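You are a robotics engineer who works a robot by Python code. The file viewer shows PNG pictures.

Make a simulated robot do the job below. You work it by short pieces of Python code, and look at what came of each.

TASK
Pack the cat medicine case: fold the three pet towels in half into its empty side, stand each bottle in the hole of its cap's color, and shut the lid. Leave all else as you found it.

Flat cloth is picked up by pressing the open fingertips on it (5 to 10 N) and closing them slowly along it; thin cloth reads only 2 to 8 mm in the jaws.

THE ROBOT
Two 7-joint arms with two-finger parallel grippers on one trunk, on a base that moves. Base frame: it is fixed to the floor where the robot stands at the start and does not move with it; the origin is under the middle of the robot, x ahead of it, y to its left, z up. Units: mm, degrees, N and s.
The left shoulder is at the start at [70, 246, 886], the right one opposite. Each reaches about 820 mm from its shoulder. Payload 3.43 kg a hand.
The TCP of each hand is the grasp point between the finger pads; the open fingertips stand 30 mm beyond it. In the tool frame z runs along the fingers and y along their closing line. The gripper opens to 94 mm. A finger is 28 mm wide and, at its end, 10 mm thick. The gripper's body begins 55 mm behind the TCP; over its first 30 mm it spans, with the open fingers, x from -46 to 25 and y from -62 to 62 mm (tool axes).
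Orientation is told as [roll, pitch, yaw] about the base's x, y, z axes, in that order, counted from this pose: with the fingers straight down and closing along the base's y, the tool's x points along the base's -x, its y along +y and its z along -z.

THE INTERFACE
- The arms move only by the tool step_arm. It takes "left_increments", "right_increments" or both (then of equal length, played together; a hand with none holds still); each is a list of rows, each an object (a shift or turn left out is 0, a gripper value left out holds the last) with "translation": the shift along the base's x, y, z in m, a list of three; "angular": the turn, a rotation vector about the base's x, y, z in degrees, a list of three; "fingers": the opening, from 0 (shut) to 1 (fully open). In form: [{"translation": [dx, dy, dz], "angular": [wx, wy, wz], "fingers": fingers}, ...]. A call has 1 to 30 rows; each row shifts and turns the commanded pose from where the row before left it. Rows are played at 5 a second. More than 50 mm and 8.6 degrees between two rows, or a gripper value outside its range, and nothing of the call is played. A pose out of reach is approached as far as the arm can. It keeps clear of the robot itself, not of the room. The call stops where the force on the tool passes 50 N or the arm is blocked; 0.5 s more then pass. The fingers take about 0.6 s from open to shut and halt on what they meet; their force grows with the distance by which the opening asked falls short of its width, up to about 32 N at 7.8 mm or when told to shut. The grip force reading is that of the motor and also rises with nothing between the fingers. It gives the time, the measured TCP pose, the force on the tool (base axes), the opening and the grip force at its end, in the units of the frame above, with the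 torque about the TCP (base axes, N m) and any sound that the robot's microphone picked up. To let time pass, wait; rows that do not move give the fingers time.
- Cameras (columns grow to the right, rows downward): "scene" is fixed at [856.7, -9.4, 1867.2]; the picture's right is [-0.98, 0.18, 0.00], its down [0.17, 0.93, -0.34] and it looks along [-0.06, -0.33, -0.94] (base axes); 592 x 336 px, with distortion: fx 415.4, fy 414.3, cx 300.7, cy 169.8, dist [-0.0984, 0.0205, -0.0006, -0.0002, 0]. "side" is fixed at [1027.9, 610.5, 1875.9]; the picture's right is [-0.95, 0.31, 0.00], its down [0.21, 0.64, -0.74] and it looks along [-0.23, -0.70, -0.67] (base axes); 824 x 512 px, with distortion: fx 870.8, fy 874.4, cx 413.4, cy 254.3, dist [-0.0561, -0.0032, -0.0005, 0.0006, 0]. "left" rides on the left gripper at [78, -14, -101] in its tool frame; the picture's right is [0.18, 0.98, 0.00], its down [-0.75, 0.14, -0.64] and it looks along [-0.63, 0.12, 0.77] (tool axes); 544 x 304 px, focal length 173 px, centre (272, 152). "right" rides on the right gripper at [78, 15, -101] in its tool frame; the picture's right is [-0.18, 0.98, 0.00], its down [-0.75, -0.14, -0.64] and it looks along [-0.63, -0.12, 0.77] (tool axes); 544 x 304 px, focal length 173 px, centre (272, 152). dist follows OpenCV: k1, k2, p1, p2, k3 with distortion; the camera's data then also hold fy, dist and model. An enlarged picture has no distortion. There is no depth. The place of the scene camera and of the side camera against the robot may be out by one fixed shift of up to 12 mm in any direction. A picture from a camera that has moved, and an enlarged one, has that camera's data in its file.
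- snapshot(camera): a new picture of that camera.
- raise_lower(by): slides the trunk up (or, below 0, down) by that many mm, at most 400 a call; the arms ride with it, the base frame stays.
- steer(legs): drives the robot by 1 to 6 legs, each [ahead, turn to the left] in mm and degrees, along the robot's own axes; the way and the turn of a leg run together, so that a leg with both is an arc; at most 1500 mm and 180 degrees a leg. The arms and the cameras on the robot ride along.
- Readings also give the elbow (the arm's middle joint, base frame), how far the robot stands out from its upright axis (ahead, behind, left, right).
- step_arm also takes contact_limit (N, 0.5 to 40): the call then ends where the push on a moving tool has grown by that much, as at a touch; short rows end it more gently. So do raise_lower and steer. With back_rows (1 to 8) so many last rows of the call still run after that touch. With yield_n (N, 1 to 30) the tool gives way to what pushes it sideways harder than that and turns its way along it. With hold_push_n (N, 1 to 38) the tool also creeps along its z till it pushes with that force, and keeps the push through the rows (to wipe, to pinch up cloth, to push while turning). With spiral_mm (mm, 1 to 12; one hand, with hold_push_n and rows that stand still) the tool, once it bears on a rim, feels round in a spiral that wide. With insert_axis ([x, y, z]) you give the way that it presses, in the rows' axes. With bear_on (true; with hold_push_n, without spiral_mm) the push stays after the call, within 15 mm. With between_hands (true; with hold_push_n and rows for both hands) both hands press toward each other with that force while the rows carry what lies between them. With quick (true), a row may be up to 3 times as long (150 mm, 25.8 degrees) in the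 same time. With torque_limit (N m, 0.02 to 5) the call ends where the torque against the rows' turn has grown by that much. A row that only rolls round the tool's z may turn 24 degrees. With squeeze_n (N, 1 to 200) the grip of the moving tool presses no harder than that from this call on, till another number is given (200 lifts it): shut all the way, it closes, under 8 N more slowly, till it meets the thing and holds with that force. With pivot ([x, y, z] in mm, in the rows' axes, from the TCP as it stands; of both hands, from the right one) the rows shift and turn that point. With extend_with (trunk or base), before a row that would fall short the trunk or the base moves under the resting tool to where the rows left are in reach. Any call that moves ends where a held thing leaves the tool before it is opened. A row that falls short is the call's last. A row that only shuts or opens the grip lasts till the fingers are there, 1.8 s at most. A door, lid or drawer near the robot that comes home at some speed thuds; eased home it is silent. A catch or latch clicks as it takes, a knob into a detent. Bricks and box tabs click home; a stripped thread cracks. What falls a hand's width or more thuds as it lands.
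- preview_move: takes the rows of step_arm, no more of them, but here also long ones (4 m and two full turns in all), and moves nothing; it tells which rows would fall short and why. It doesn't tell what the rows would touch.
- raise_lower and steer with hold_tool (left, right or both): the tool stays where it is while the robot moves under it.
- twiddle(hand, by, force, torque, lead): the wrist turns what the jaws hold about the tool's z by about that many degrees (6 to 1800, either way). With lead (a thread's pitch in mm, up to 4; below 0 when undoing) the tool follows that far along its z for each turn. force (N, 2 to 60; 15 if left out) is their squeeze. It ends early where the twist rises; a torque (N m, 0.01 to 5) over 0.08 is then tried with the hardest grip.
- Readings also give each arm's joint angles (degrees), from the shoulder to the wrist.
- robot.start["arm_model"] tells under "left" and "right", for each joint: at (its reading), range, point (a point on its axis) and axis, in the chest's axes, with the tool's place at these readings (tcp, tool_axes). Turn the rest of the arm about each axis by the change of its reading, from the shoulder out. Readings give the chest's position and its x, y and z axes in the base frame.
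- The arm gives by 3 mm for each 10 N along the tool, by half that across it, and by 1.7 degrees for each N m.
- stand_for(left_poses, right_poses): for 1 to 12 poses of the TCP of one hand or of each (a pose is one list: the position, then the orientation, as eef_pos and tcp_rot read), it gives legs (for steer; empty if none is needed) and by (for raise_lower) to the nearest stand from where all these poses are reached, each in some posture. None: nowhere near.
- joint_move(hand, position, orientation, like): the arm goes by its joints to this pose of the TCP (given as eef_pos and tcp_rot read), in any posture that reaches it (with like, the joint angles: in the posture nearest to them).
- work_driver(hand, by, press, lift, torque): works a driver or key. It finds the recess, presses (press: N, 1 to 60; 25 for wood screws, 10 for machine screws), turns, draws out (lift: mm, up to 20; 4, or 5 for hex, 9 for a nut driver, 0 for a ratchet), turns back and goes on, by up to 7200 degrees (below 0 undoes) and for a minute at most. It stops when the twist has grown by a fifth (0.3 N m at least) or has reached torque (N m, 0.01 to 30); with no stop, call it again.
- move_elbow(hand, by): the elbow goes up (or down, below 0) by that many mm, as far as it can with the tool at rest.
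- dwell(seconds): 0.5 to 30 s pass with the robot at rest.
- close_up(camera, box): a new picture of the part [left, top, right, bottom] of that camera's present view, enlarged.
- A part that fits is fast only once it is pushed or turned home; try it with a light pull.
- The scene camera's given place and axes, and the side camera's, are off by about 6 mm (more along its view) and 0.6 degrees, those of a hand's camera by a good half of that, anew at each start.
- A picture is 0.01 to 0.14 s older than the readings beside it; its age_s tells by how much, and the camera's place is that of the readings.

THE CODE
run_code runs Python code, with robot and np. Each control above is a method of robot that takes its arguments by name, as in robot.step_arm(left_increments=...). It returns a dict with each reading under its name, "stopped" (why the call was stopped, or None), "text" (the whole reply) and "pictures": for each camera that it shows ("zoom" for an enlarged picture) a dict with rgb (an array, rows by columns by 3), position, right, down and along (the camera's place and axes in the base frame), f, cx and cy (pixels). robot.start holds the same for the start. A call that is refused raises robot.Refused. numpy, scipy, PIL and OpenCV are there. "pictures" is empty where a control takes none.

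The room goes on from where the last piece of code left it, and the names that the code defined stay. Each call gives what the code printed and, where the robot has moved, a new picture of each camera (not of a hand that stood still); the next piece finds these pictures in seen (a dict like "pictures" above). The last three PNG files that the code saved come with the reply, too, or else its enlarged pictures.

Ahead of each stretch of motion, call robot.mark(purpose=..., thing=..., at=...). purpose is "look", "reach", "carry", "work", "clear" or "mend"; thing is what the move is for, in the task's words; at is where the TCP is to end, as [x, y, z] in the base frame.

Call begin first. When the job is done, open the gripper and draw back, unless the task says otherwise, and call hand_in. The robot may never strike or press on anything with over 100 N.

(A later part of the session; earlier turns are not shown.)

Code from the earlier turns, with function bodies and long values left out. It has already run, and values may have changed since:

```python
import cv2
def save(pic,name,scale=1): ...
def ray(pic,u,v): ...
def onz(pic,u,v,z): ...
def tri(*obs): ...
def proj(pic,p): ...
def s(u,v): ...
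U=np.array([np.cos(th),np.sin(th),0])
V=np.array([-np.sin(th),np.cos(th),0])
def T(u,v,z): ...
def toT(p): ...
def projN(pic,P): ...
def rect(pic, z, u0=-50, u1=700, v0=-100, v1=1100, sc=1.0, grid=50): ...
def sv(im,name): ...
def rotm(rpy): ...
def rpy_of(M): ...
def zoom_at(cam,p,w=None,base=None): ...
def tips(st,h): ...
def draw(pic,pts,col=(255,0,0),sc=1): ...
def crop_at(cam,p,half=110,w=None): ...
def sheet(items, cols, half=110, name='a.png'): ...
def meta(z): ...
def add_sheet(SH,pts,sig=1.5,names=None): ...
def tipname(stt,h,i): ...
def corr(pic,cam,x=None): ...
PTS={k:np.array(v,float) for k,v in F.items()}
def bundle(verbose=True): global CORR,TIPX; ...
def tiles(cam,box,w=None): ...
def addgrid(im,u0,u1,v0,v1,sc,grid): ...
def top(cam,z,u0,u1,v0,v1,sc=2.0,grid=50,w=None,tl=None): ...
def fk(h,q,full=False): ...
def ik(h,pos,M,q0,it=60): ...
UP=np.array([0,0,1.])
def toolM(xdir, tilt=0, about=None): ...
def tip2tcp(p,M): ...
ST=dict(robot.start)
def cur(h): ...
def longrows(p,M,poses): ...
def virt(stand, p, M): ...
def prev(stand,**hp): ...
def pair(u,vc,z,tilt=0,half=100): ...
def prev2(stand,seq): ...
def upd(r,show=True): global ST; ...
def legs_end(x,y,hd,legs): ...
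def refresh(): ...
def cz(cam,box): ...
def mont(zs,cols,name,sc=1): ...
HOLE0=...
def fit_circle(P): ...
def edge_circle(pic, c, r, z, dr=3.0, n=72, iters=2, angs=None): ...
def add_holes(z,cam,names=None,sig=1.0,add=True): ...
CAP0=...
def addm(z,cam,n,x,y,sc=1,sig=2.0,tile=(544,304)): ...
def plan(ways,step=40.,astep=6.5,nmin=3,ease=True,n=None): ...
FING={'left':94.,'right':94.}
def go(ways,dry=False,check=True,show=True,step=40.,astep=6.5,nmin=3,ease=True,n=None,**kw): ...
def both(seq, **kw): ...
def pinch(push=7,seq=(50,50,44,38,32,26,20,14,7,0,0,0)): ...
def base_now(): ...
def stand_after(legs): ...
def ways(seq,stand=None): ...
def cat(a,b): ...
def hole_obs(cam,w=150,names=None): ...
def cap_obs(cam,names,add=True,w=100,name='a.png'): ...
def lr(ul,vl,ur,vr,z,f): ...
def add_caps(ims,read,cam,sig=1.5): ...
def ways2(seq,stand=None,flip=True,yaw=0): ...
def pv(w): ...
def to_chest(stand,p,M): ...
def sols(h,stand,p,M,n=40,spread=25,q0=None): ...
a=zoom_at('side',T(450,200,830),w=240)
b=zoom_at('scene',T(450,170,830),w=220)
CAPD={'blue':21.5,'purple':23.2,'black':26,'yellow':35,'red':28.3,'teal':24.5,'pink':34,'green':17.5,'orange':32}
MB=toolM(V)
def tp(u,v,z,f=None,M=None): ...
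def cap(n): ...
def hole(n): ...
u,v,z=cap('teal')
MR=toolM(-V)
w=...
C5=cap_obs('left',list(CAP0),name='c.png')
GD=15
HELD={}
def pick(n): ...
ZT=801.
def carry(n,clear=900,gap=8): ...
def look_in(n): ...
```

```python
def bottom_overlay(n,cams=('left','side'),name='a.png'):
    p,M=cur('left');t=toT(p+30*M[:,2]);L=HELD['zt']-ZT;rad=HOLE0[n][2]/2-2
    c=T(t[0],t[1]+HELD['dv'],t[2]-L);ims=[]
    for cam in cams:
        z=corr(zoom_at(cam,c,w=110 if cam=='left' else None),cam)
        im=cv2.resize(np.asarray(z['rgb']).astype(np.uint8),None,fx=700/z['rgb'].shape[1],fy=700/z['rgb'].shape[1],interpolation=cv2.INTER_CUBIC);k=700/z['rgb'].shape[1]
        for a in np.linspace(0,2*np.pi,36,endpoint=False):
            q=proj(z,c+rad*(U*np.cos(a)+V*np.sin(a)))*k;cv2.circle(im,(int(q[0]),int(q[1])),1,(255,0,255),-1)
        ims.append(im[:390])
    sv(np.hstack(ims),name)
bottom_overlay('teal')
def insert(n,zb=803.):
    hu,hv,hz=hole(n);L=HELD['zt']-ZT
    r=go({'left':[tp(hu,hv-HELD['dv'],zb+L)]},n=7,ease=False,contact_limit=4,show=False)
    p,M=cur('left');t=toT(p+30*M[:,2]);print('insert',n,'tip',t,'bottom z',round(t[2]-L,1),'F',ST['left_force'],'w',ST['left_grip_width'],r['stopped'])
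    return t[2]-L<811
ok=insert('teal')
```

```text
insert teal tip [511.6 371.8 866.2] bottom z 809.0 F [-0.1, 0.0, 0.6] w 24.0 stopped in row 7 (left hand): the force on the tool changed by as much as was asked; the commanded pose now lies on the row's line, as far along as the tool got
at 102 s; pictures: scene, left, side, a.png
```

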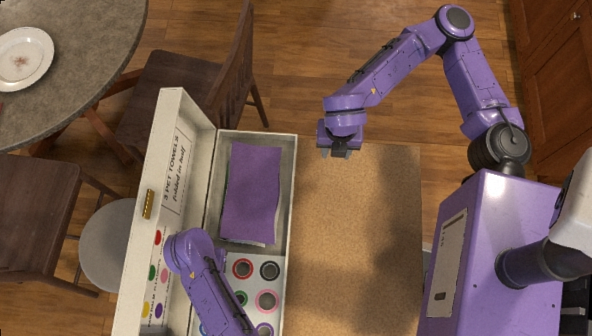

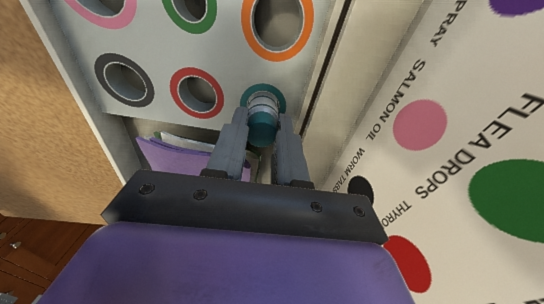

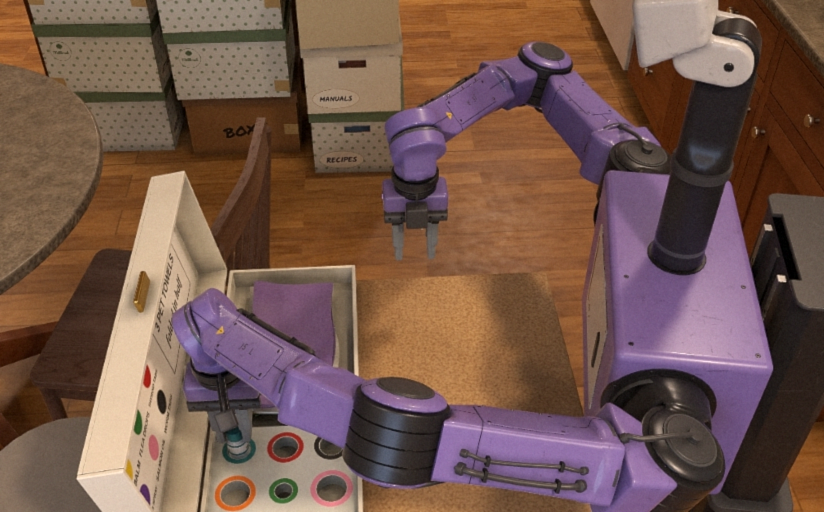

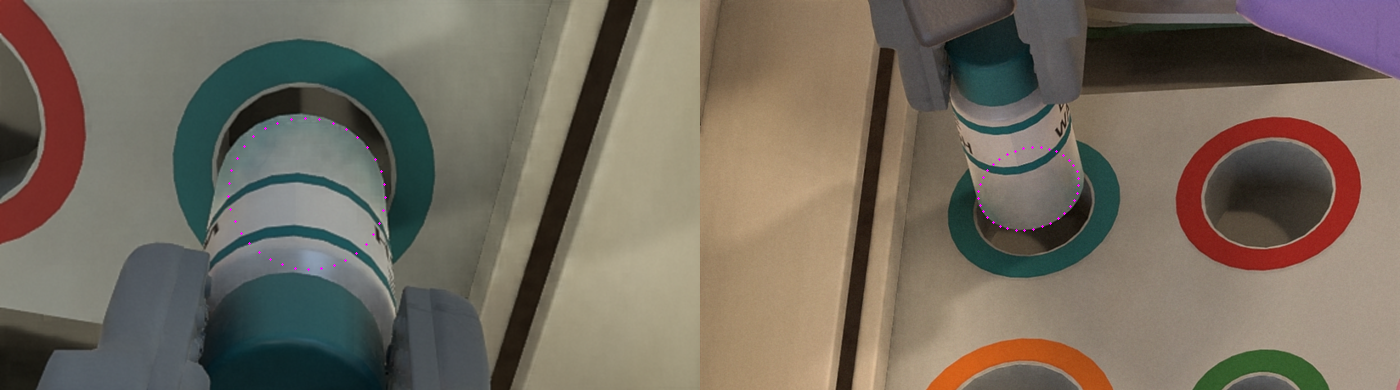

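```python
def release():
    n=HELD['n'];d=CAPD[n];p,M=cur('left')
    robot.mark(purpose='clear',thing=n+' bottle',at=(p+UP*45).tolist())
    upd(robot.step_arm(left_increments=[{'fingers':(d+5)/94},{'fingers':(d+13)/94}]),False);FING['left']=d+13
def reach(n,zs=915):
    p,M=cur('left');t=toT(p+30*M[:,2]);u,v,z=cap(n);f=CAPD[n]+16
    if abs(f-FING['left'])<3.3: f=FING['left']
    robot.mark(purpose='reach',thing=n+' bottle',at=T(u,v,z-GD+30).tolist())
    d=np.array([u-t[0],v-t[1]]);D=np.linalg.norm(d);e=d/D;k=min(40,D*0.25)
    r=go({'left':[tp(t[0],t[1],max(t[2]+26,zs-22)),tp(t[0]+e[0]*k,t[1]+e[1]*k,zs),tp(u-e[0]*k,v-e[1]*k,zs,f),tp(u,v,max(z+15,min(zs-20,z+30)),f),tp(u,v,z+12,f)]},step=40)
    refresh();return r
release();reach('red')
C6=cap_obs('left',list(CAP0),name='c.png')
save(zoom_at('side',T(445,410,850),w=200),'b.png')
```

```text
stopped: None | t 106.1
  left tcpT [438.  694.4 908.9] tipT [438.1 694.4 878.9] rot [0.2, 0.1, -104.5] F [0.5, -0.2, 0.4] w 44.0 g 0.1 q [136.5, 73.8, 37.2, 105.3, -51.9, -95.5, -24.7] elb [ 154.6  867.1 1153. ]
  right tcpT [239.9 100.4 975. ] tipT [239.9 100.3 945. ] rot [0.0, 0.1, 75.6] F [-0.5, 0.4, 0.5] w 39.8 g 0.1 q [96.0, 65.3, 96.1, 127.9, 57.8, 120.6, 100.5] elb [  12.3 -141.3 1117. ]
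  base [-102.3  388.5 1098.1] -11.6
   ["left joints allow a turn about the tool's z of: [150.0, -280.0]"]
at 106 s; pictures: scene, left, side, c.png, b.png
```

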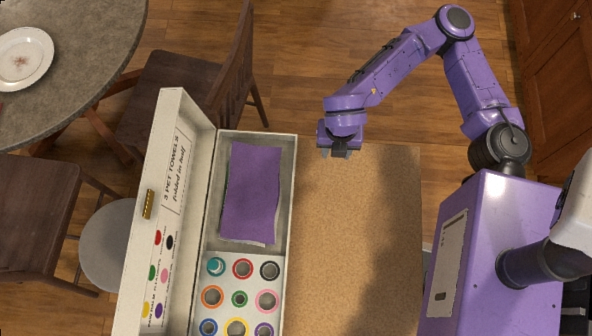

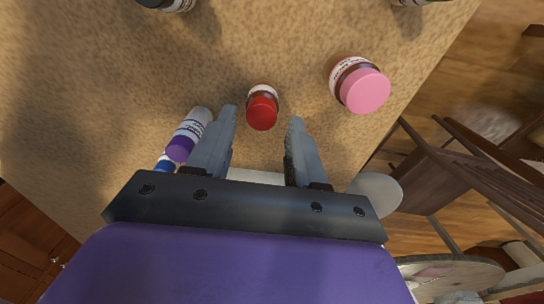

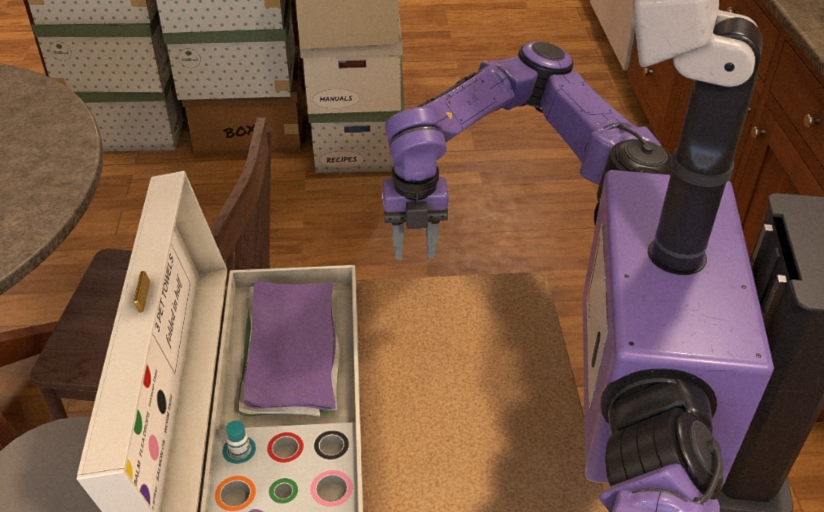

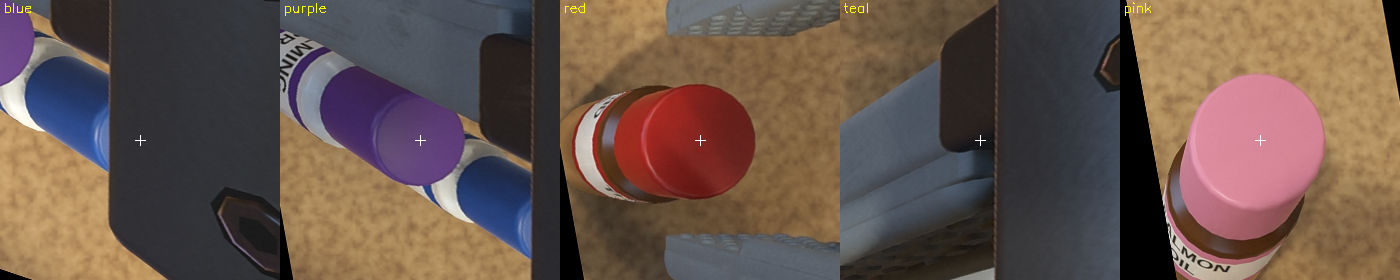

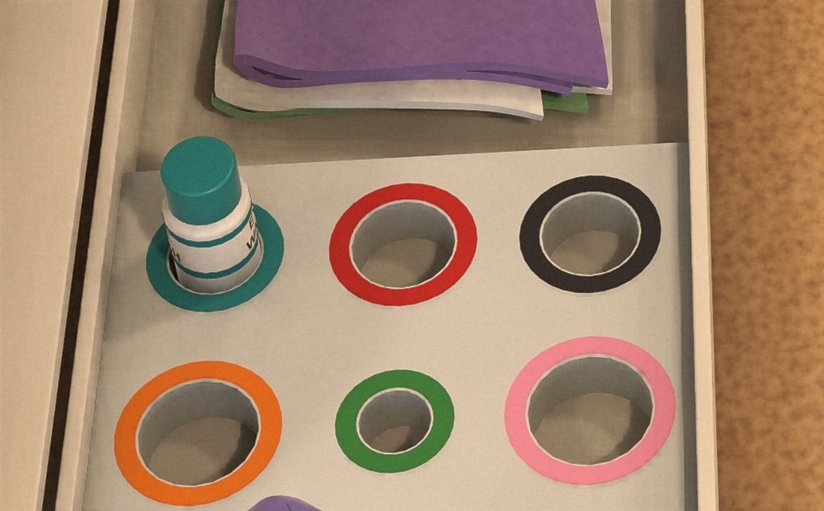

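```python
add_caps(C6,{'red':(698,141),'pink':(1258,141),'purple':(419,140)},'left');bundle(False)
DONE=['teal']
def do(n,nxt,clear,zs=915):
    if not pick(n): return False
    r=carry(n,clear=clear)
    if r is None or r['stopped']: return False
    refresh();bottom_overlay(n)
    if not insert(n): return False
    DONE.append(n);release()
    if nxt:
        reach(nxt,zs)
        global CC
        CC=cap_obs('left',[k for k in CAP0 if k not in DONE],name='c.png')
    return True
print(do('red','black',872))
```

```text
gripped red tip [437.4 694.4 851. ] w 27.6 g 31.6 F [-0.2, -0.1, -0.2] None
stopped: None | t 112.6
  left tcpT [445.6 371.4 917.2] tipT [445.7 371.4 887.2] rot [0.3, 0.1, -104.5] F [0.3, 0.3, -0.4] w 27.6 g 31.7 q [118.4, 20.8, 53.7, 87.5, -37.4, -81.2, -3.0] elb [ 281.5  644.5 1216. ]
  right tcpT [240.2 100.3 974.8] tipT [240.2 100.3 944.8] rot [0.0, 0.0, 75.7] F [-0.3, 0.5, -0.1] w 39.8 g 0.1 q [96.0, 65.3, 96.1, 127.9, 57.8, 120.6, 100.5] elb [  12.3 -141.3 1117. ]
  base [-102.3  388.5 1098. ] -11.6
   ["left joints allow a turn about the tool's z of: [210.0, -220.0]"]
insert red tip [445.9 371.8 859. ] bottom z 809.0 F [0.1, -0.5, 0.4] w 27.6 stopped in row 7 (left hand): the force on the tool changed by as much as was asked; the commanded pose now lies on the row's line, as far along as the tool got
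stopped: None | t 119.1
  left tcpT [349.9 772.3 899.4] tipT [349.9 772.3 869.4] rot [0.1, 0.0, -104.4] F [0.1, -0.4, -0.3] w 41.6 g 0.1 q [149.6, 112.0, 39.5, 119.5, -54.3, -133.0, -14.5] elb [  46.1  892.  1007.9]
  right tcpT [239.9 100.4 974.9] tipT [239.9 100.4 944.9] rot [0.0, 0.0, 75.6] F [-0.4, 0.2, -0.1] w 39.8 g 0.1 q [95.9, 65.3, 96.1, 127.9, 57.8, 120.6, 100.5] elb [  12.3 -141.3 1117. ]
  base [-102.3  388.5 1098.2] -11.6
   ["left joints allow a turn about the tool's z of: [170.0, -190.0]"]
True
at 119 s; pictures: scene, left, side, a.png, c.png
```

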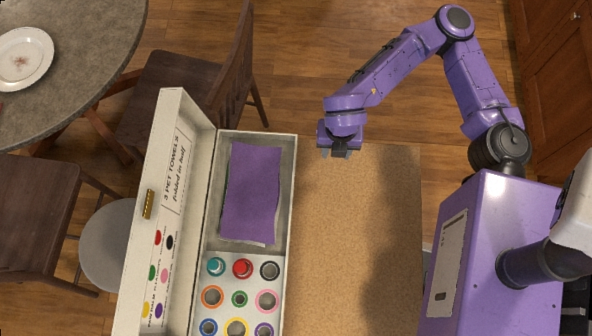

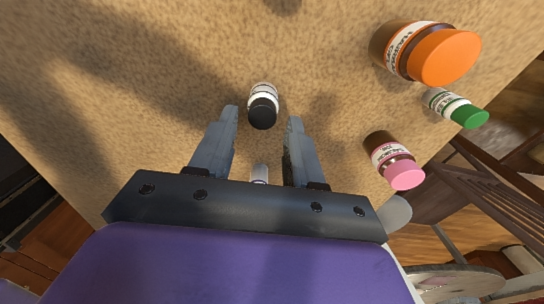

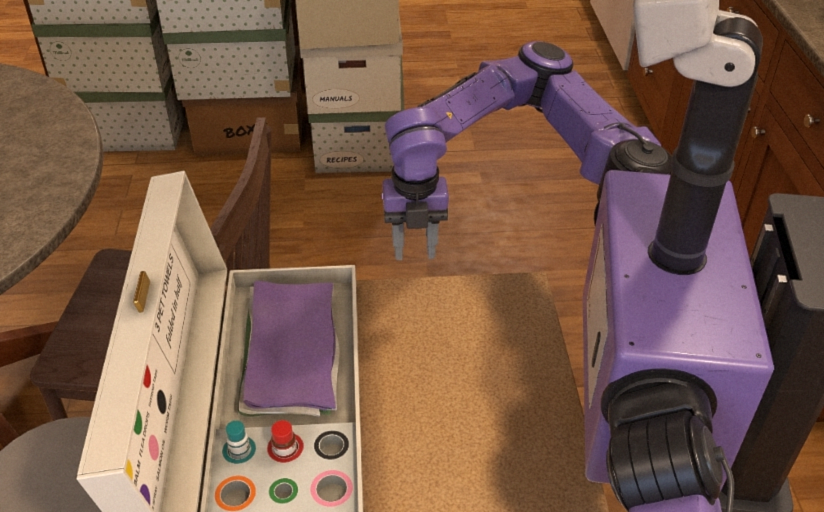

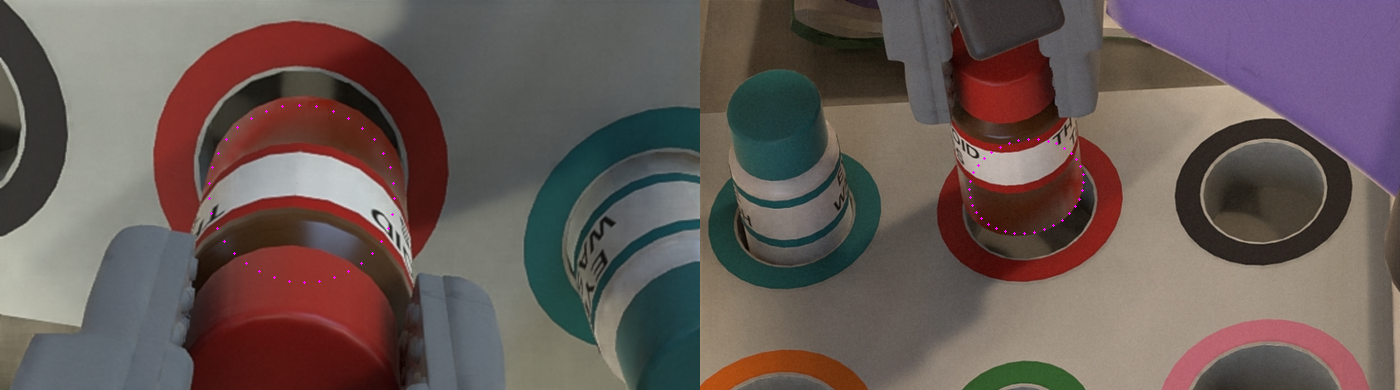

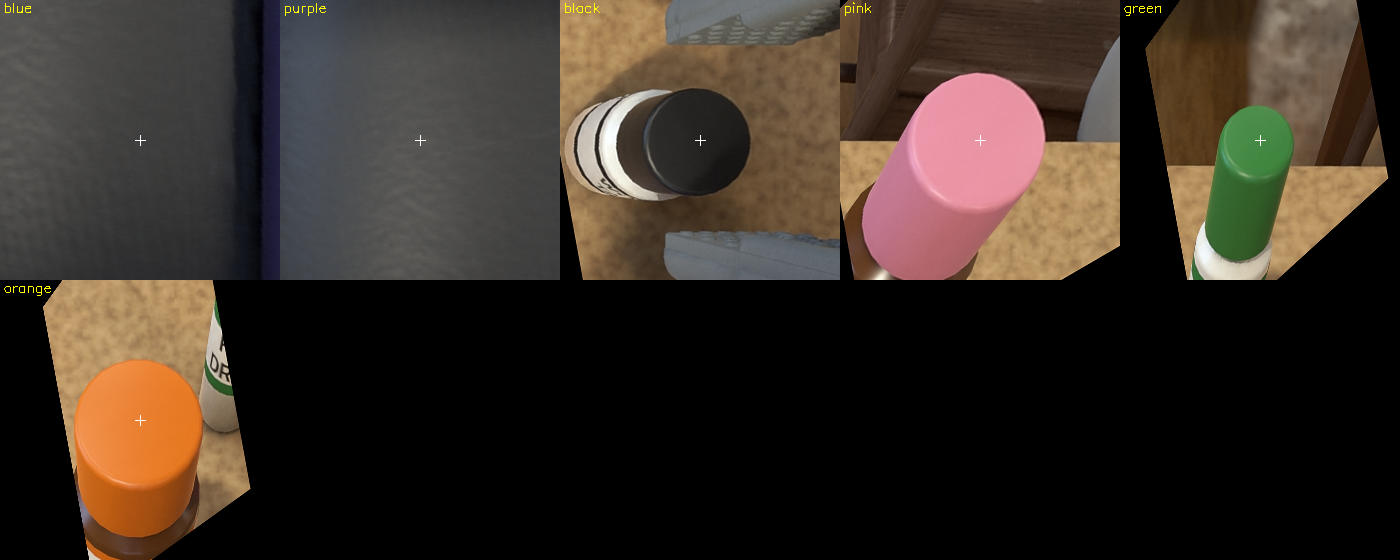

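```python
def fix(ims,read,main):
    add_caps(ims,{k:v for k,v in read.items() if k!=main},'left');add_caps(ims,{main:read[main]},'left',sig=0.5);bundle(False)
    for k in read: print(k,cap(k),hole(k))
fix(CC,{'black':(697,141),'pink':(977,142),'green':(1258,142),'orange':(139,423)},'black')
print(do('black','pink',902))
```

```text
black [349.8 772.4 856.4] [379.4 372.1 829.4]
pink [518.7 733.7 874.2] [379.6 444.1 829.4]
green [544.3 806.7 860.3] [445.7 443.9 829.4]
orange [462.3 845.9 878.4] [511.7 443.7 829.5]
gripped black tip [350.5 772.3 840.9] w 25.8 g 30.0 F [-0.6, 0.0, 0.4] None
stopped: None | t 126.4
  left tcpT [378.7 371.3 907.3] tipT [378.7 371.3 877.3] rot [0.0, 0.0, -104.4] F [0.7, 0.4, 0.1] w 25.8 g 29.5 q [119.7, 25.5, 56.4, 102.9, -44.0, -78.8, 8.2] elb [ 276.6  668.  1219. ]
  right tcpT [240.  100.2 974.8] tipT [240.  100.2 944.8] rot [0.0, 0.0, 75.6] F [-0.3, -0.1, 0.0] w 39.8 g 0.0 q [96.0, 65.3, 96.1, 127.9, 57.8, 120.6, 100.5] elb [  12.3 -141.3 1117. ]
  base [-102.3  388.6 1098.1] -11.6
   ["left joints allow a turn about the tool's z of: [230.0, -210.0]"]
insert black tip [379.5 372.4 848.8] bottom z 808.9 F [-0.1, 0.2, 1.4] w 25.8 stopped in row 7 (left hand): the force on the tool changed by as much as was asked; the commanded pose now lies on the row's line, as far along as the tool got
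stopped: None | t 132.9
  left tcpT [518.3 734.3 916.4] tipT [518.2 734.4 886.4] rot [-0.1, 0.2, -104.6] F [-0.7, -0.1, 0.0] w 49.8 g 0.1 q [120.4, 63.7, 49.7, 80.6, -46.0, -96.1, -38.7] elb [ 201.4  833.6 1157. ]
  right tcpT [239.9 100.5 975. ] tipT [239.9 100.5 945. ] rot [0.0, 0.0, 75.6] F [-0.1, 0.3, -0.4] w 39.8 g 0.1 q [96.0, 65.3, 96.1, 127.9, 57.8, 120.6, 100.5] elb [  12.3 -141.3 1117. ]
  base [-102.3  388.6 1098.1] -11.6
   ["left joints allow a turn about the tool's z of: [140.0, -270.0]"]
True
at 133 s; pictures: scene, left, side, a.png, c.png
```

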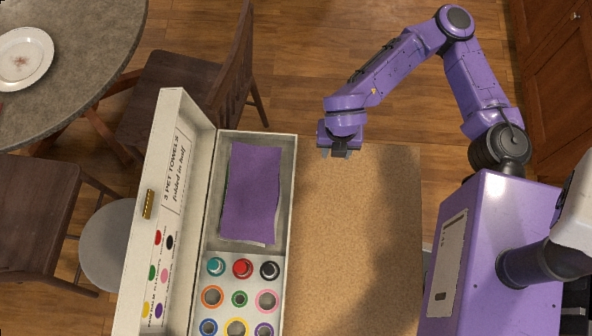

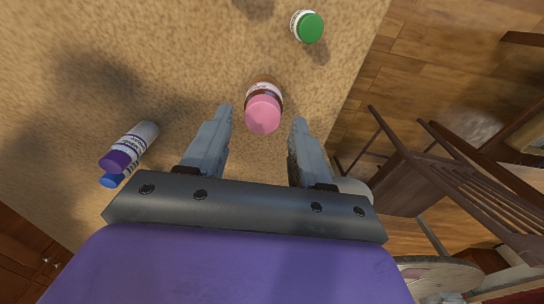

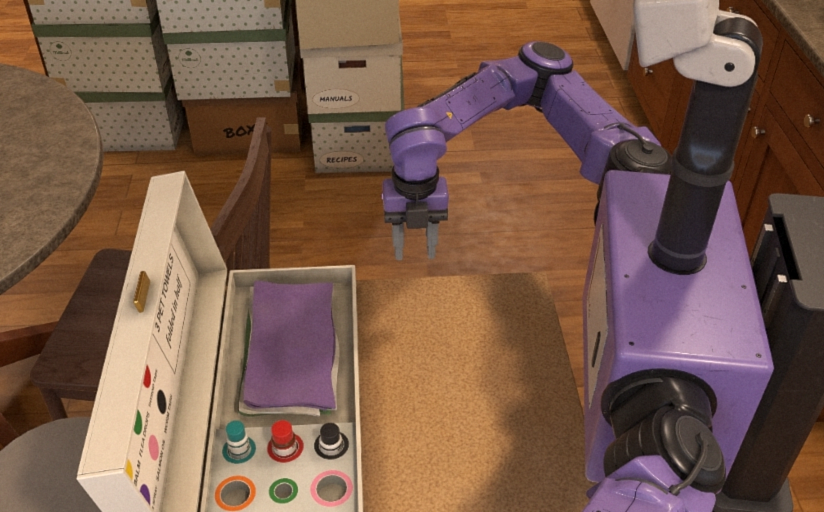

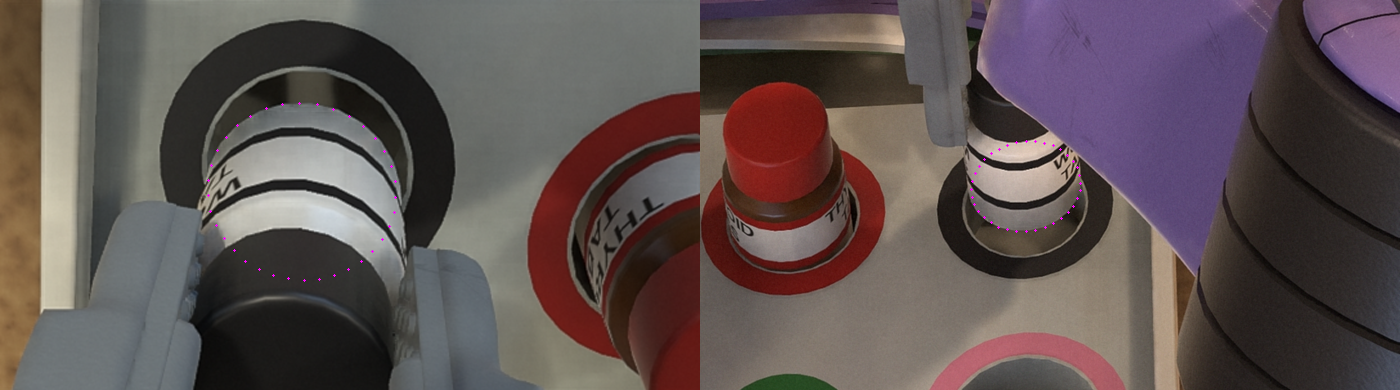

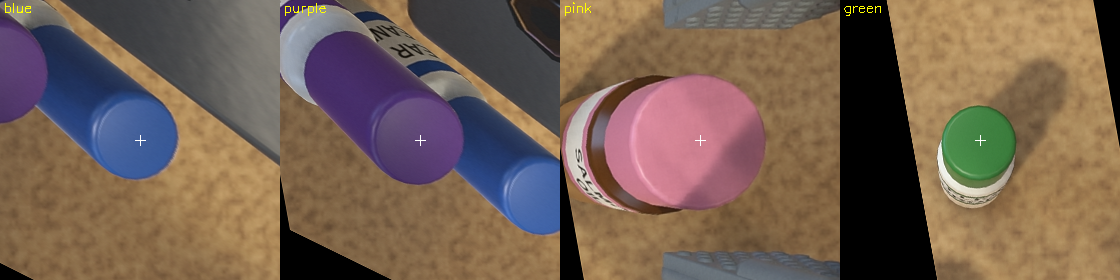

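```python
fix(CC,{'pink':(697,142),'green':(979,142),'purple':(418,139),'blue':(135,137)},'pink')
print(do('pink','green',872))
```

```text
pink [518.4 734.  874.2] [379.6 444.1 829.4]
green [544.1 806.8 860.4] [445.7 443.9 829.4]
purple [361.1 648.5 880.3] [379.9 516.2 829.3]
blue [327.2 594.3 864.3] [511.9 515.8 829.4]
gripped pink tip [518.8 733.6 859.6] w 32.8 g 29.0 F [-0.1, 0.0, 0.2] None
stopped: None | t 138.8
  left tcpT [379.9 443.9 925.8] tipT [379.9 444.  895.8] rot [-0.1, 0.2, -104.1] F [-0.1, 0.5, -0.8] w 32.8 g 28.9 q [124.8, 39.0, 53.6, 111.3, -44.8, -83.0, 5.5] elb [ 252.3  735.1 1222. ]
  right tcpT [240.2 100.3 974.8] tipT [240.2 100.3 944.8] rot [0.0, 0.0, 75.6] F [-0.3, -0.1, 0.0] w 39.8 g 0.1 q [95.9, 65.4, 96.1, 127.9, 57.8, 120.5, 100.6] elb [  12.3 -141.3 1117. ]
  base [-102.3  388.6 1098.9] -11.6
   ["left joints allow a turn about the tool's z of: [220.0, -230.0]"]
insert pink tip [380.  443.6 867.7] bottom z 809.1 F [0.7, 0.1, 0.2] w 32.8 stopped in row 7 (left hand): the force on the tool changed by as much as was asked; the commanded pose now lies on the row's line, as far along as the tool got
stopped: None | t 145.3
  left tcpT [544.2 807.3 903.1] tipT [544.  807.2 873.1] rot [-0.2, -0.2, -104.2] F [-0.4, 0.0, 0.1] w 33.8 g 0.0 q [114.8, 61.6, 49.7, 63.8, -42.5, -95.0, -53.4] elb [ 213.8  825.4 1147. ]
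  right tcpT [239.9 100.4 974.9] tipT [239.9 100.3 944.9] rot [0.0, 0.1, 75.6] F [-0.1, 0.2, 0.3] w 39.8 g 0.1 q [96.0, 65.3, 96.1, 127.9, 57.8, 120.6, 100.5] elb [  12.3 -141.3 1117. ]
  base [-102.3  388.6 1098. ] -11.6
   ["left joints allow a turn about the tool's z of: [120.0, -270.0]"]
True
at 145 s; pictures: scene, left, side, a.png, c.png
```

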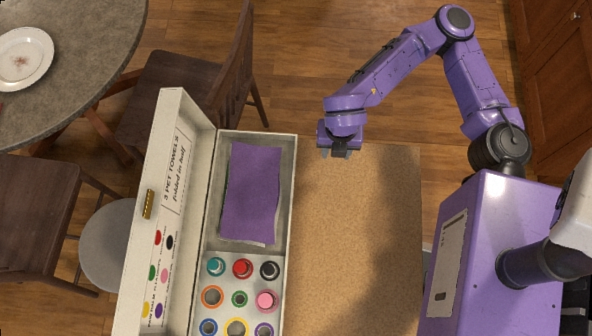

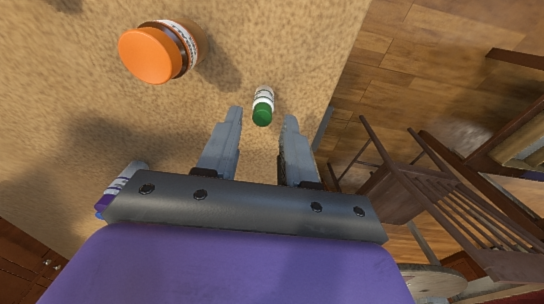

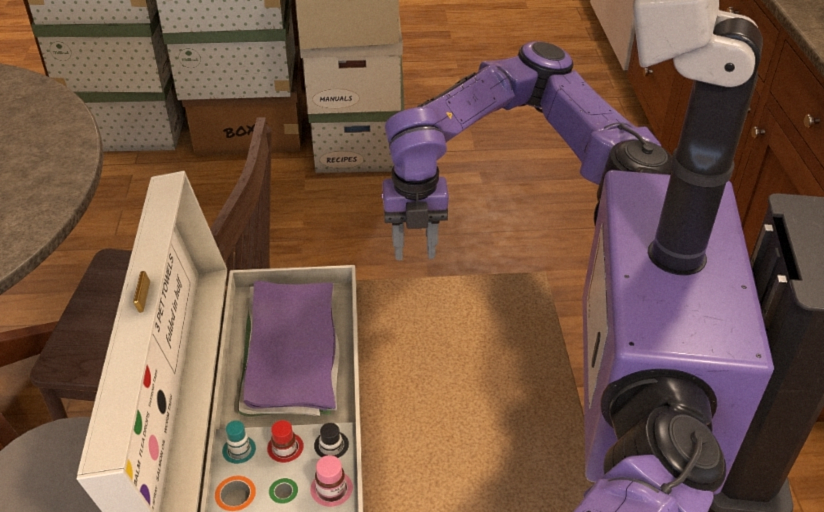

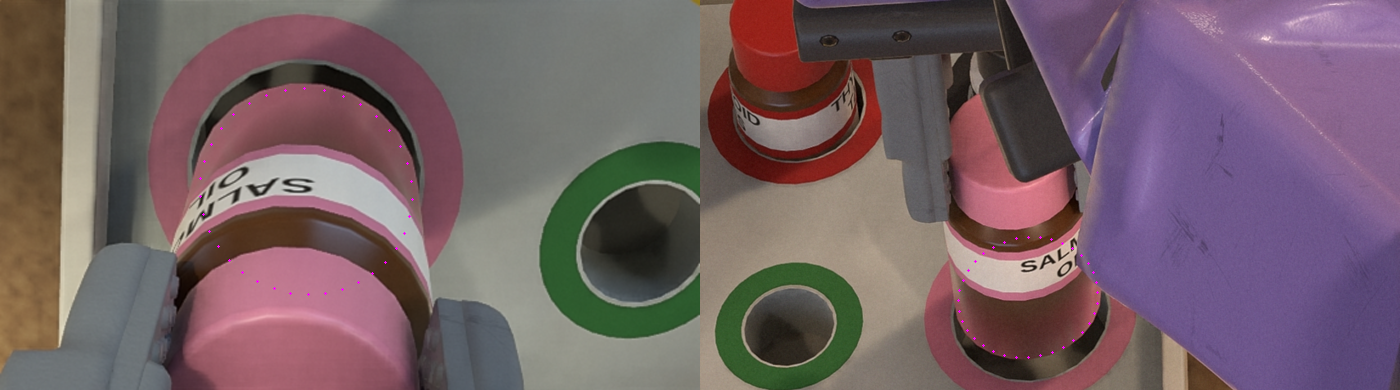

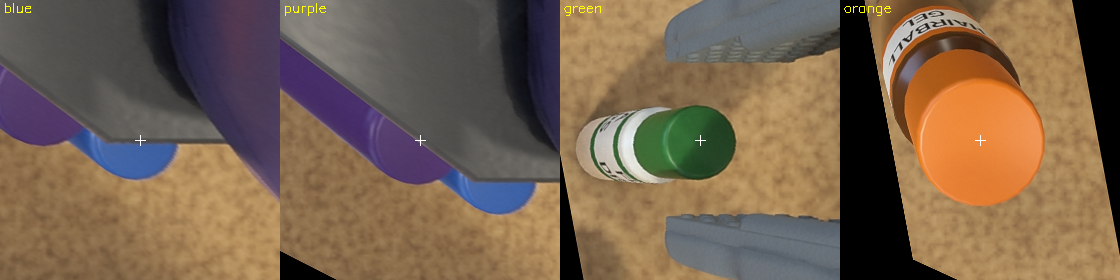

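```python
CAPD['green']=18.2
fix(CC,{'green':(699,142),'orange':(981,141)},'green')
print(do('green','orange',872))
```

```text
green [543.7 806.9 860.5] [445.6 443.9 829.4]
orange [462.2 845.8 878.4] [511.6 443.8 829.4]
gripped green tip [543.8 806.9 844.9] w 17.2 g 28.3 F [-0.1, 0.1, -0.1] None
stopped: None | t 151.8
  left tcpT [444.9 443.6 911.6] tipT [445.1 443.5 881.6] rot [0.3, -0.2, -104.2] F [-0.1, -0.2, 0.2] w 17.2 g 28.4 q [119.3, 34.4, 53.2, 96.7, -43.6, -82.3, -4.5] elb [ 269.6  711.6 1206. ]
  right tcpT [240.  100.2 974.9] tipT [240.  100.2 944.9] rot [0.0, 0.0, 75.6] F [0.0, 0.3, 0.1] w 39.8 g 0.0 q [95.9, 65.3, 96.1, 127.9, 57.8, 120.6, 100.5] elb [  12.3 -141.3 1117. ]
  base [-102.3  388.6 1098.2] -11.6
   ["left joints allow a turn about the tool's z of: [210.0, -230.0]"]
insert green tip [445.9 443.4 852.9] bottom z 809.0 F [0.5, -0.3, 0.4] w 17.2 stopped in row 7 (left hand): the force on the tool changed by as much as was asked; the commanded pose now lies on the row's line, as far along as the tool got
stopped: None | t 158.2
  left tcpT [461.8 846.3 920.9] tipT [461.7 846.3 890.9] rot [-0.1, 0.0, -104.8] F [0.0, -0.3, -0.1] w 47.2 g 0.1 q [135.3, 82.5, 42.0, 85.0, -50.8, -106.2, -45.3] elb [ 128.6  884.2 1122. ]
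  right tcpT [239.9 100.3 974.9] tipT [239.9 100.3 944.9] rot [0.0, 0.0, 75.6] F [-0.1, -0.3, 0.6] w 39.8 g 0.1 q [96.1, 65.3, 96.1, 127.8, 57.9, 120.7, 100.5] elb [  12.3 -141.3 1116. ]
  base [-102.3  388.6 1097.2] -11.6
   ["left joints allow a turn about the tool's z of: [120.0, -220.0]"]
True
at 158 s; pictures: scene, left, side, a.png, c.png
```

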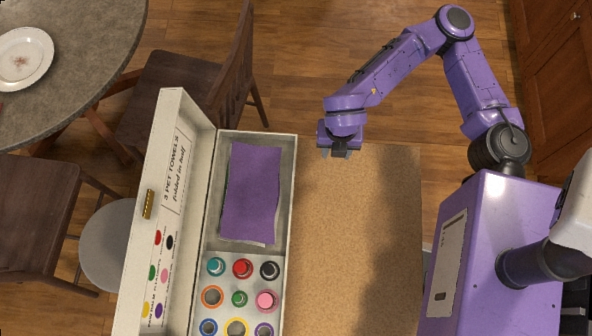

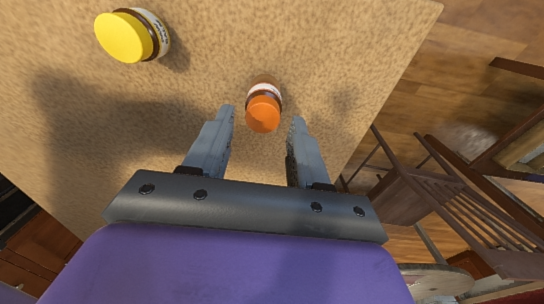

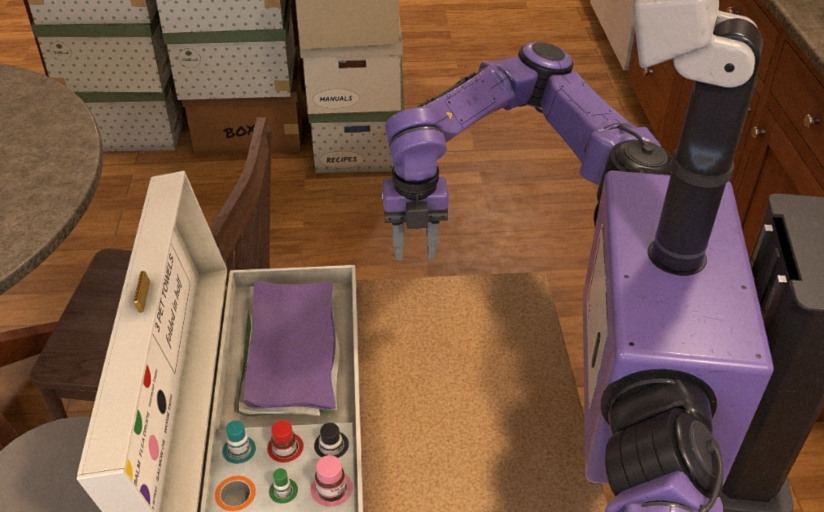

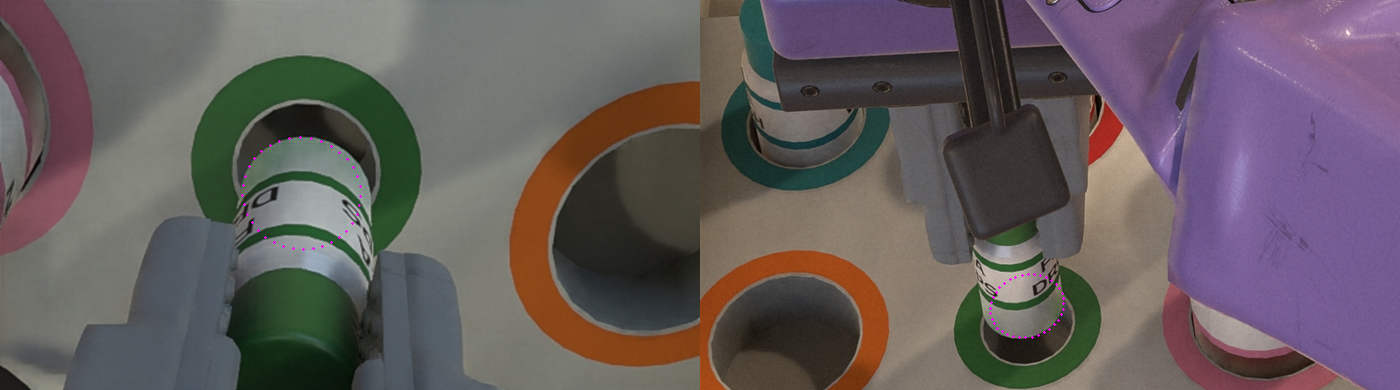

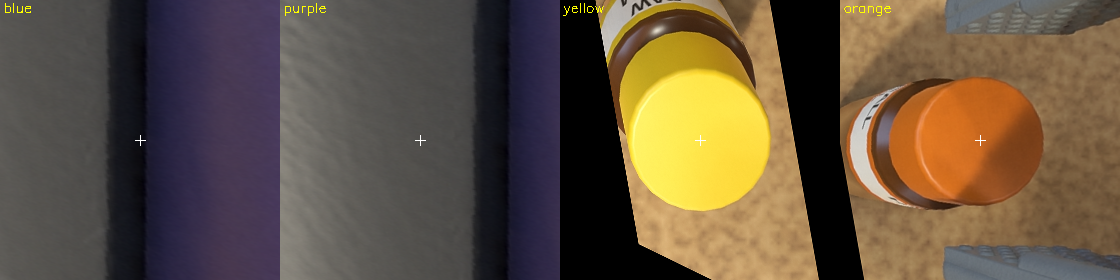

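```python
fix(CC,{'orange':(979,141),'yellow':(699,139)},'orange')
print(do('orange','yellow',872,zs=918))
```

```text
orange [462.1 845.9 878.4] [511.6 443.8 829.4]
yellow [334.2 882.8 850.1] [445.8 515.9 829.4]
gripped orange tip [462.6 845.9 862.9] w 31.2 g 31.3 F [-0.1, 0.3, 0.0] None
stopped: None | t 165.2
  left tcpT [511.7 443.4 929.1] tipT [511.6 443.4 899.1] rot [-0.2, 0.0, -104.3] F [0.2, -0.1, -0.4] w 31.2 g 31.5 q [115.9, 27.3, 53.6, 77.4, -35.5, -87.9, -14.2] elb [ 282.8  675.8 1199. ]
  right tcpT [240.2 100.3 974.8] tipT [240.2 100.3 944.8] rot [0.0, 0.0, 75.6] F [-0.4, 0.1, 0.0] w 39.8 g 0.1 q [96.0, 65.3, 96.1, 127.8, 57.8, 120.7, 100.5] elb [  12.3 -141.3 1116. ]
  base [-102.3  388.6 1097.7] -11.6
   ["left joints allow a turn about the tool's z of: [180.0, -230.0]"]
insert orange tip [511.3 443.2 870.9] bottom z 809.0 F [-0.3, -0.1, -0.4] w 31.2 stopped in row 7 (left hand): the force on the tool changed by as much as was asked; the commanded pose now lies on the row's line, as far along as the tool got
stopped: None | t 171.8
  left tcpT [334.2 882.9 892.7] tipT [334.2 882.9 862.7] rot [0.0, 0.0, -104.4] F [0.2, 0.5, -0.4] w 51.2 g 0.1 q [143.8, 119.8, 52.5, 108.4, -56.5, -138.7, -31.6] elb [ 12.7 885.6 988. ]
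  right tcpT [239.9 100.5 974.9] tipT [239.9 100.5 944.9] rot [0.0, 0.0, 75.6] F [-0.6, 0.0, 0.0] w 39.8 g 0.0 q [96.0, 65.3, 96.1, 127.9, 57.8, 120.6, 100.5] elb [  12.3 -141.3 1116. ]
  base [-102.3  388.6 1097.9] -11.6
   ["left joints allow a turn about the tool's z of: [150.0, -210.0]"]
True
at 172 s; pictures: scene, left, side, a.png, c.png
```

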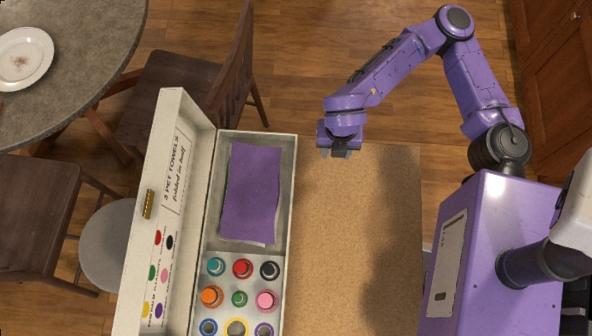

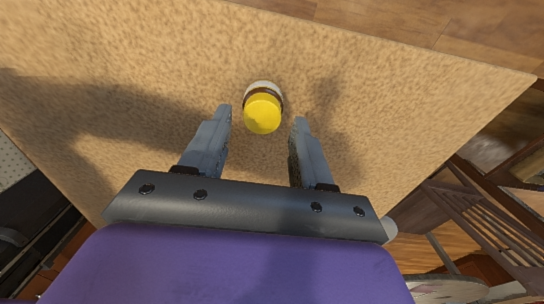

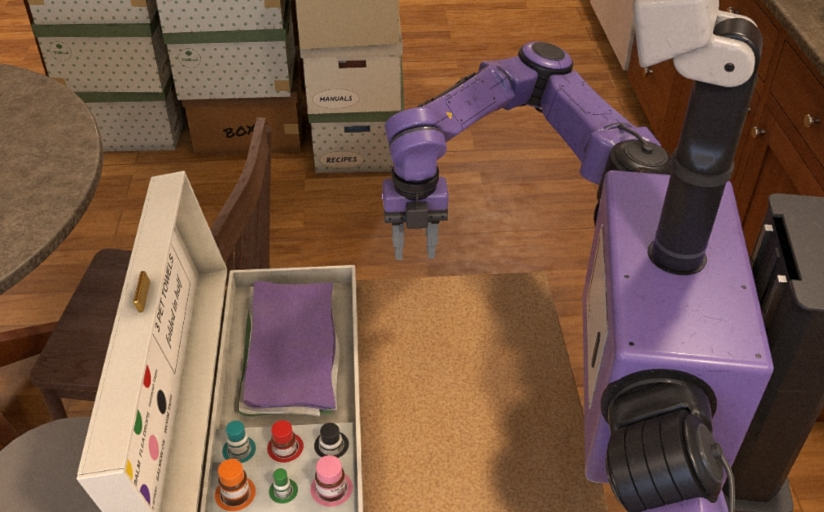

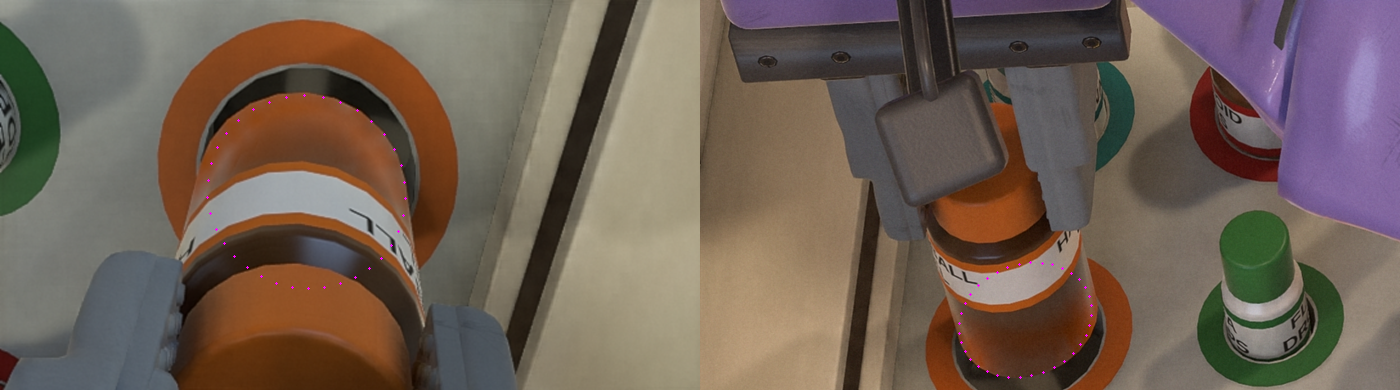

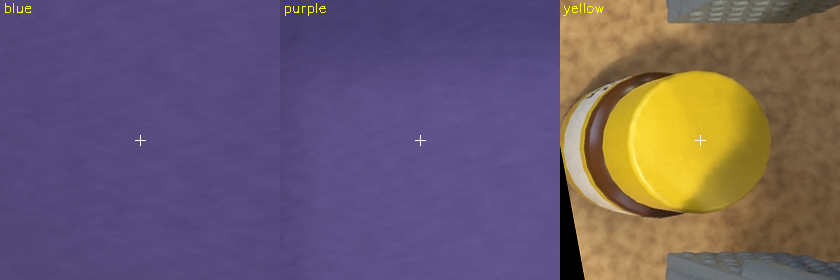

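```python
fix(CC,{'yellow':(699,141)},'yellow')
print(do('yellow','purple',897,zs=912))
```

```text
yellow [334.  882.9 849.9] [445.8 515.9 829.4]
gripped yellow tip [333.7 882.9 834. ] w 34.4 g 31.7 F [0.2, -0.5, -0.3] None
stopped: None | t 178.6
  left tcpT [445.5 515.3 900.9] tipT [445.5 515.3 870.9] rot [-0.1, -0.1, -104.3] F [0.6, 0.8, -0.7] w 34.4 g 31.2 q [117.0, 48.3, 55.5, 102.0, -49.3, -87.4, -6.9] elb [ 248.7  773.4 1178. ]
  right tcpT [240.2 100.2 974.9] tipT [240.2 100.2 944.9] rot [0.0, 0.0, 75.6] F [-0.1, 0.0, 0.2] w 39.8 g 0.0 q [96.0, 65.3, 96.1, 127.8, 57.8, 120.7, 100.5] elb [  12.3 -141.3 1116. ]
  base [-102.3  388.6 1097.6] -11.6
   ["left joints allow a turn about the tool's z of: [180.0, -250.0]"]
insert yellow tip [446.4 515.7 841.9] bottom z 808.9 F [0.9, 0.5, 0.4] w 34.4 stopped in row 7 (left hand): the force on the tool changed by as much as was asked; the commanded pose now lies on the row's line, as far along as the tool got
stopped: None | t 183.6
  left tcpT [360.9 647.9 922.5] tipT [361.2 647.9 892.5] rot [0.5, 0.0, -103.8] F [0.8, 0.4, 0.6] w 38.4 g 0.0 q [135.0, 84.4, 46.3, 124.9, -52.4, -107.1, -5.0] elb [ 122.8  886.8 1118. ]
  right tcpT [240.1 100.1 974.7] tipT [240.1 100.1 944.7] rot [0.0, 0.0, 75.6] F [-0.3, -0.1, 0.3] w 39.8 g 0.1 q [96.0, 65.3, 96.1, 127.8, 57.8, 120.6, 100.5] elb [  12.3 -141.3 1116. ]
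  base [-102.3  388.6 1097.8] -11.6
   ["left joints allow a turn about the tool's z of: [160.0, -180.0]"]
True
at 184 s; pictures: scene, left, side, a.png, c.png
```

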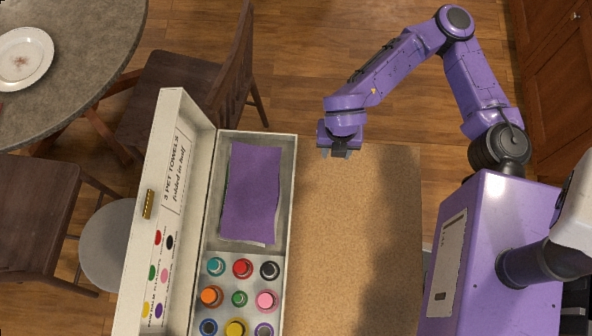

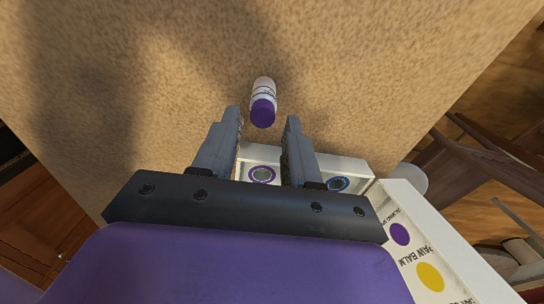

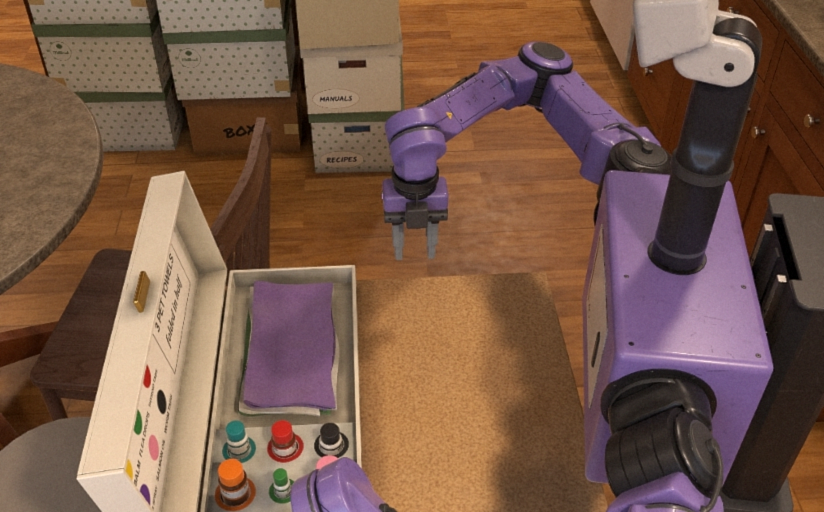

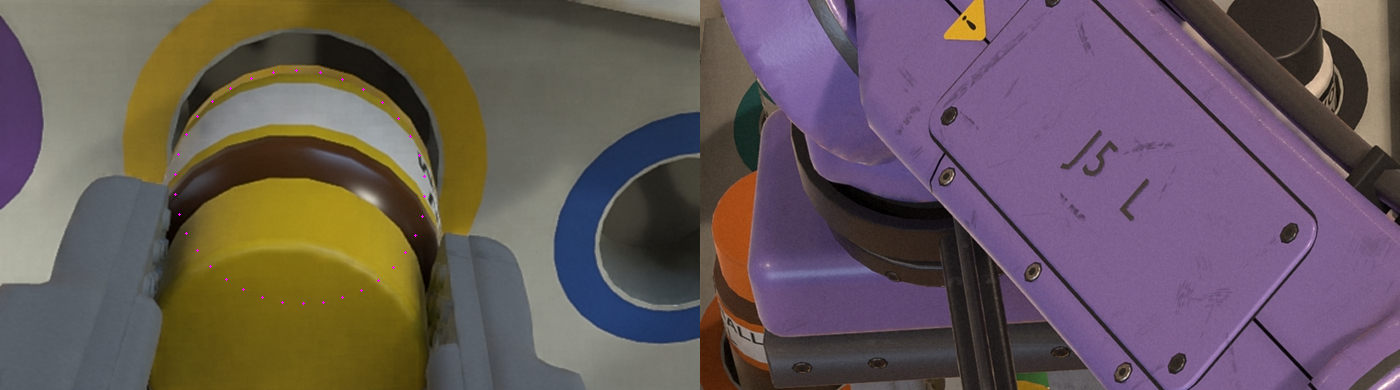

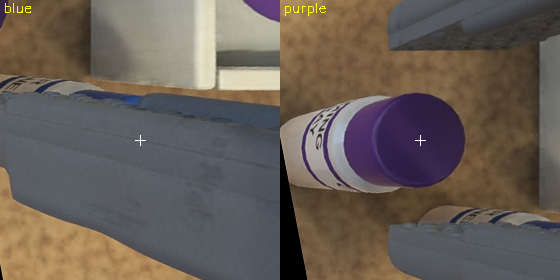

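```python
fix(CC,{'purple':(418,140)},'purple')
print(do('purple','blue',876,zs=912))
```

```text
purple [361.2 648.6 880.1] [379.8 516.2 829.3]
gripped purple tip [361.5 649.  865.2] w 22.4 g 31.5 F [-0.3, -0.5, 0.3] None
stopped: None | t 188.2
  left tcpT [379.6 516.8 931.8] tipT [379.6 516.8 901.8] rot [0.0, 0.0, -104.3] F [0.0, 0.2, -0.9] w 22.4 g 31.3 q [126.6, 54.7, 53.0, 117.4, -47.4, -90.7, 2.5] elb [ 218.5  802.8 1195. ]
  right tcpT [240.1 100.3 974.9] tipT [240.1 100.3 944.9] rot [0.0, 0.0, 75.6] F [0.0, 0.0, 0.4] w 39.8 g 0.2 q [96.0, 65.3, 96.1, 127.8, 57.8, 120.6, 100.5] elb [  12.3 -141.3 1116. ]
  base [-102.3  388.6 1097.8] -11.6
   ["left joints allow a turn about the tool's z of: [190.0, -250.0]"]
insert purple tip [380.2 516.6 873.2] bottom z 809.0 F [0.1, 0.1, 0.2] w 22.4 stopped in row 7 (left hand): the force on the tool changed by as much as was asked; the commanded pose now lies on the row's line, as far along as the tool got
stopped: None | t 193.1
  left tcpT [327.  594.7 906.5] tipT [327.1 594.7 876.5] rot [0.1, 0.0, -104.3] F [-0.1, 0.3, 0.5] w 36.4 g 0.1 q [134.5, 77.4, 43.5, 132.1, -55.1, -98.6, 2.4] elb [ 145.6  874.1 1140. ]
  right tcpT [240.  100.3 974.9] tipT [240.  100.3 944.9] rot [0.0, 0.0, 75.6] F [-0.2, -0.3, 0.4] w 39.8 g 0.0 q [96.1, 65.3, 96.2, 127.8, 57.9, 120.8, 100.4] elb [  12.3 -141.3 1116. ]
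  base [-102.3  388.6 1097. ] -11.6
   ["left joints allow a turn about the tool's z of: [170.0, -270.0]"]
True
at 193 s; pictures: scene, left, side, a.png, c.png
```

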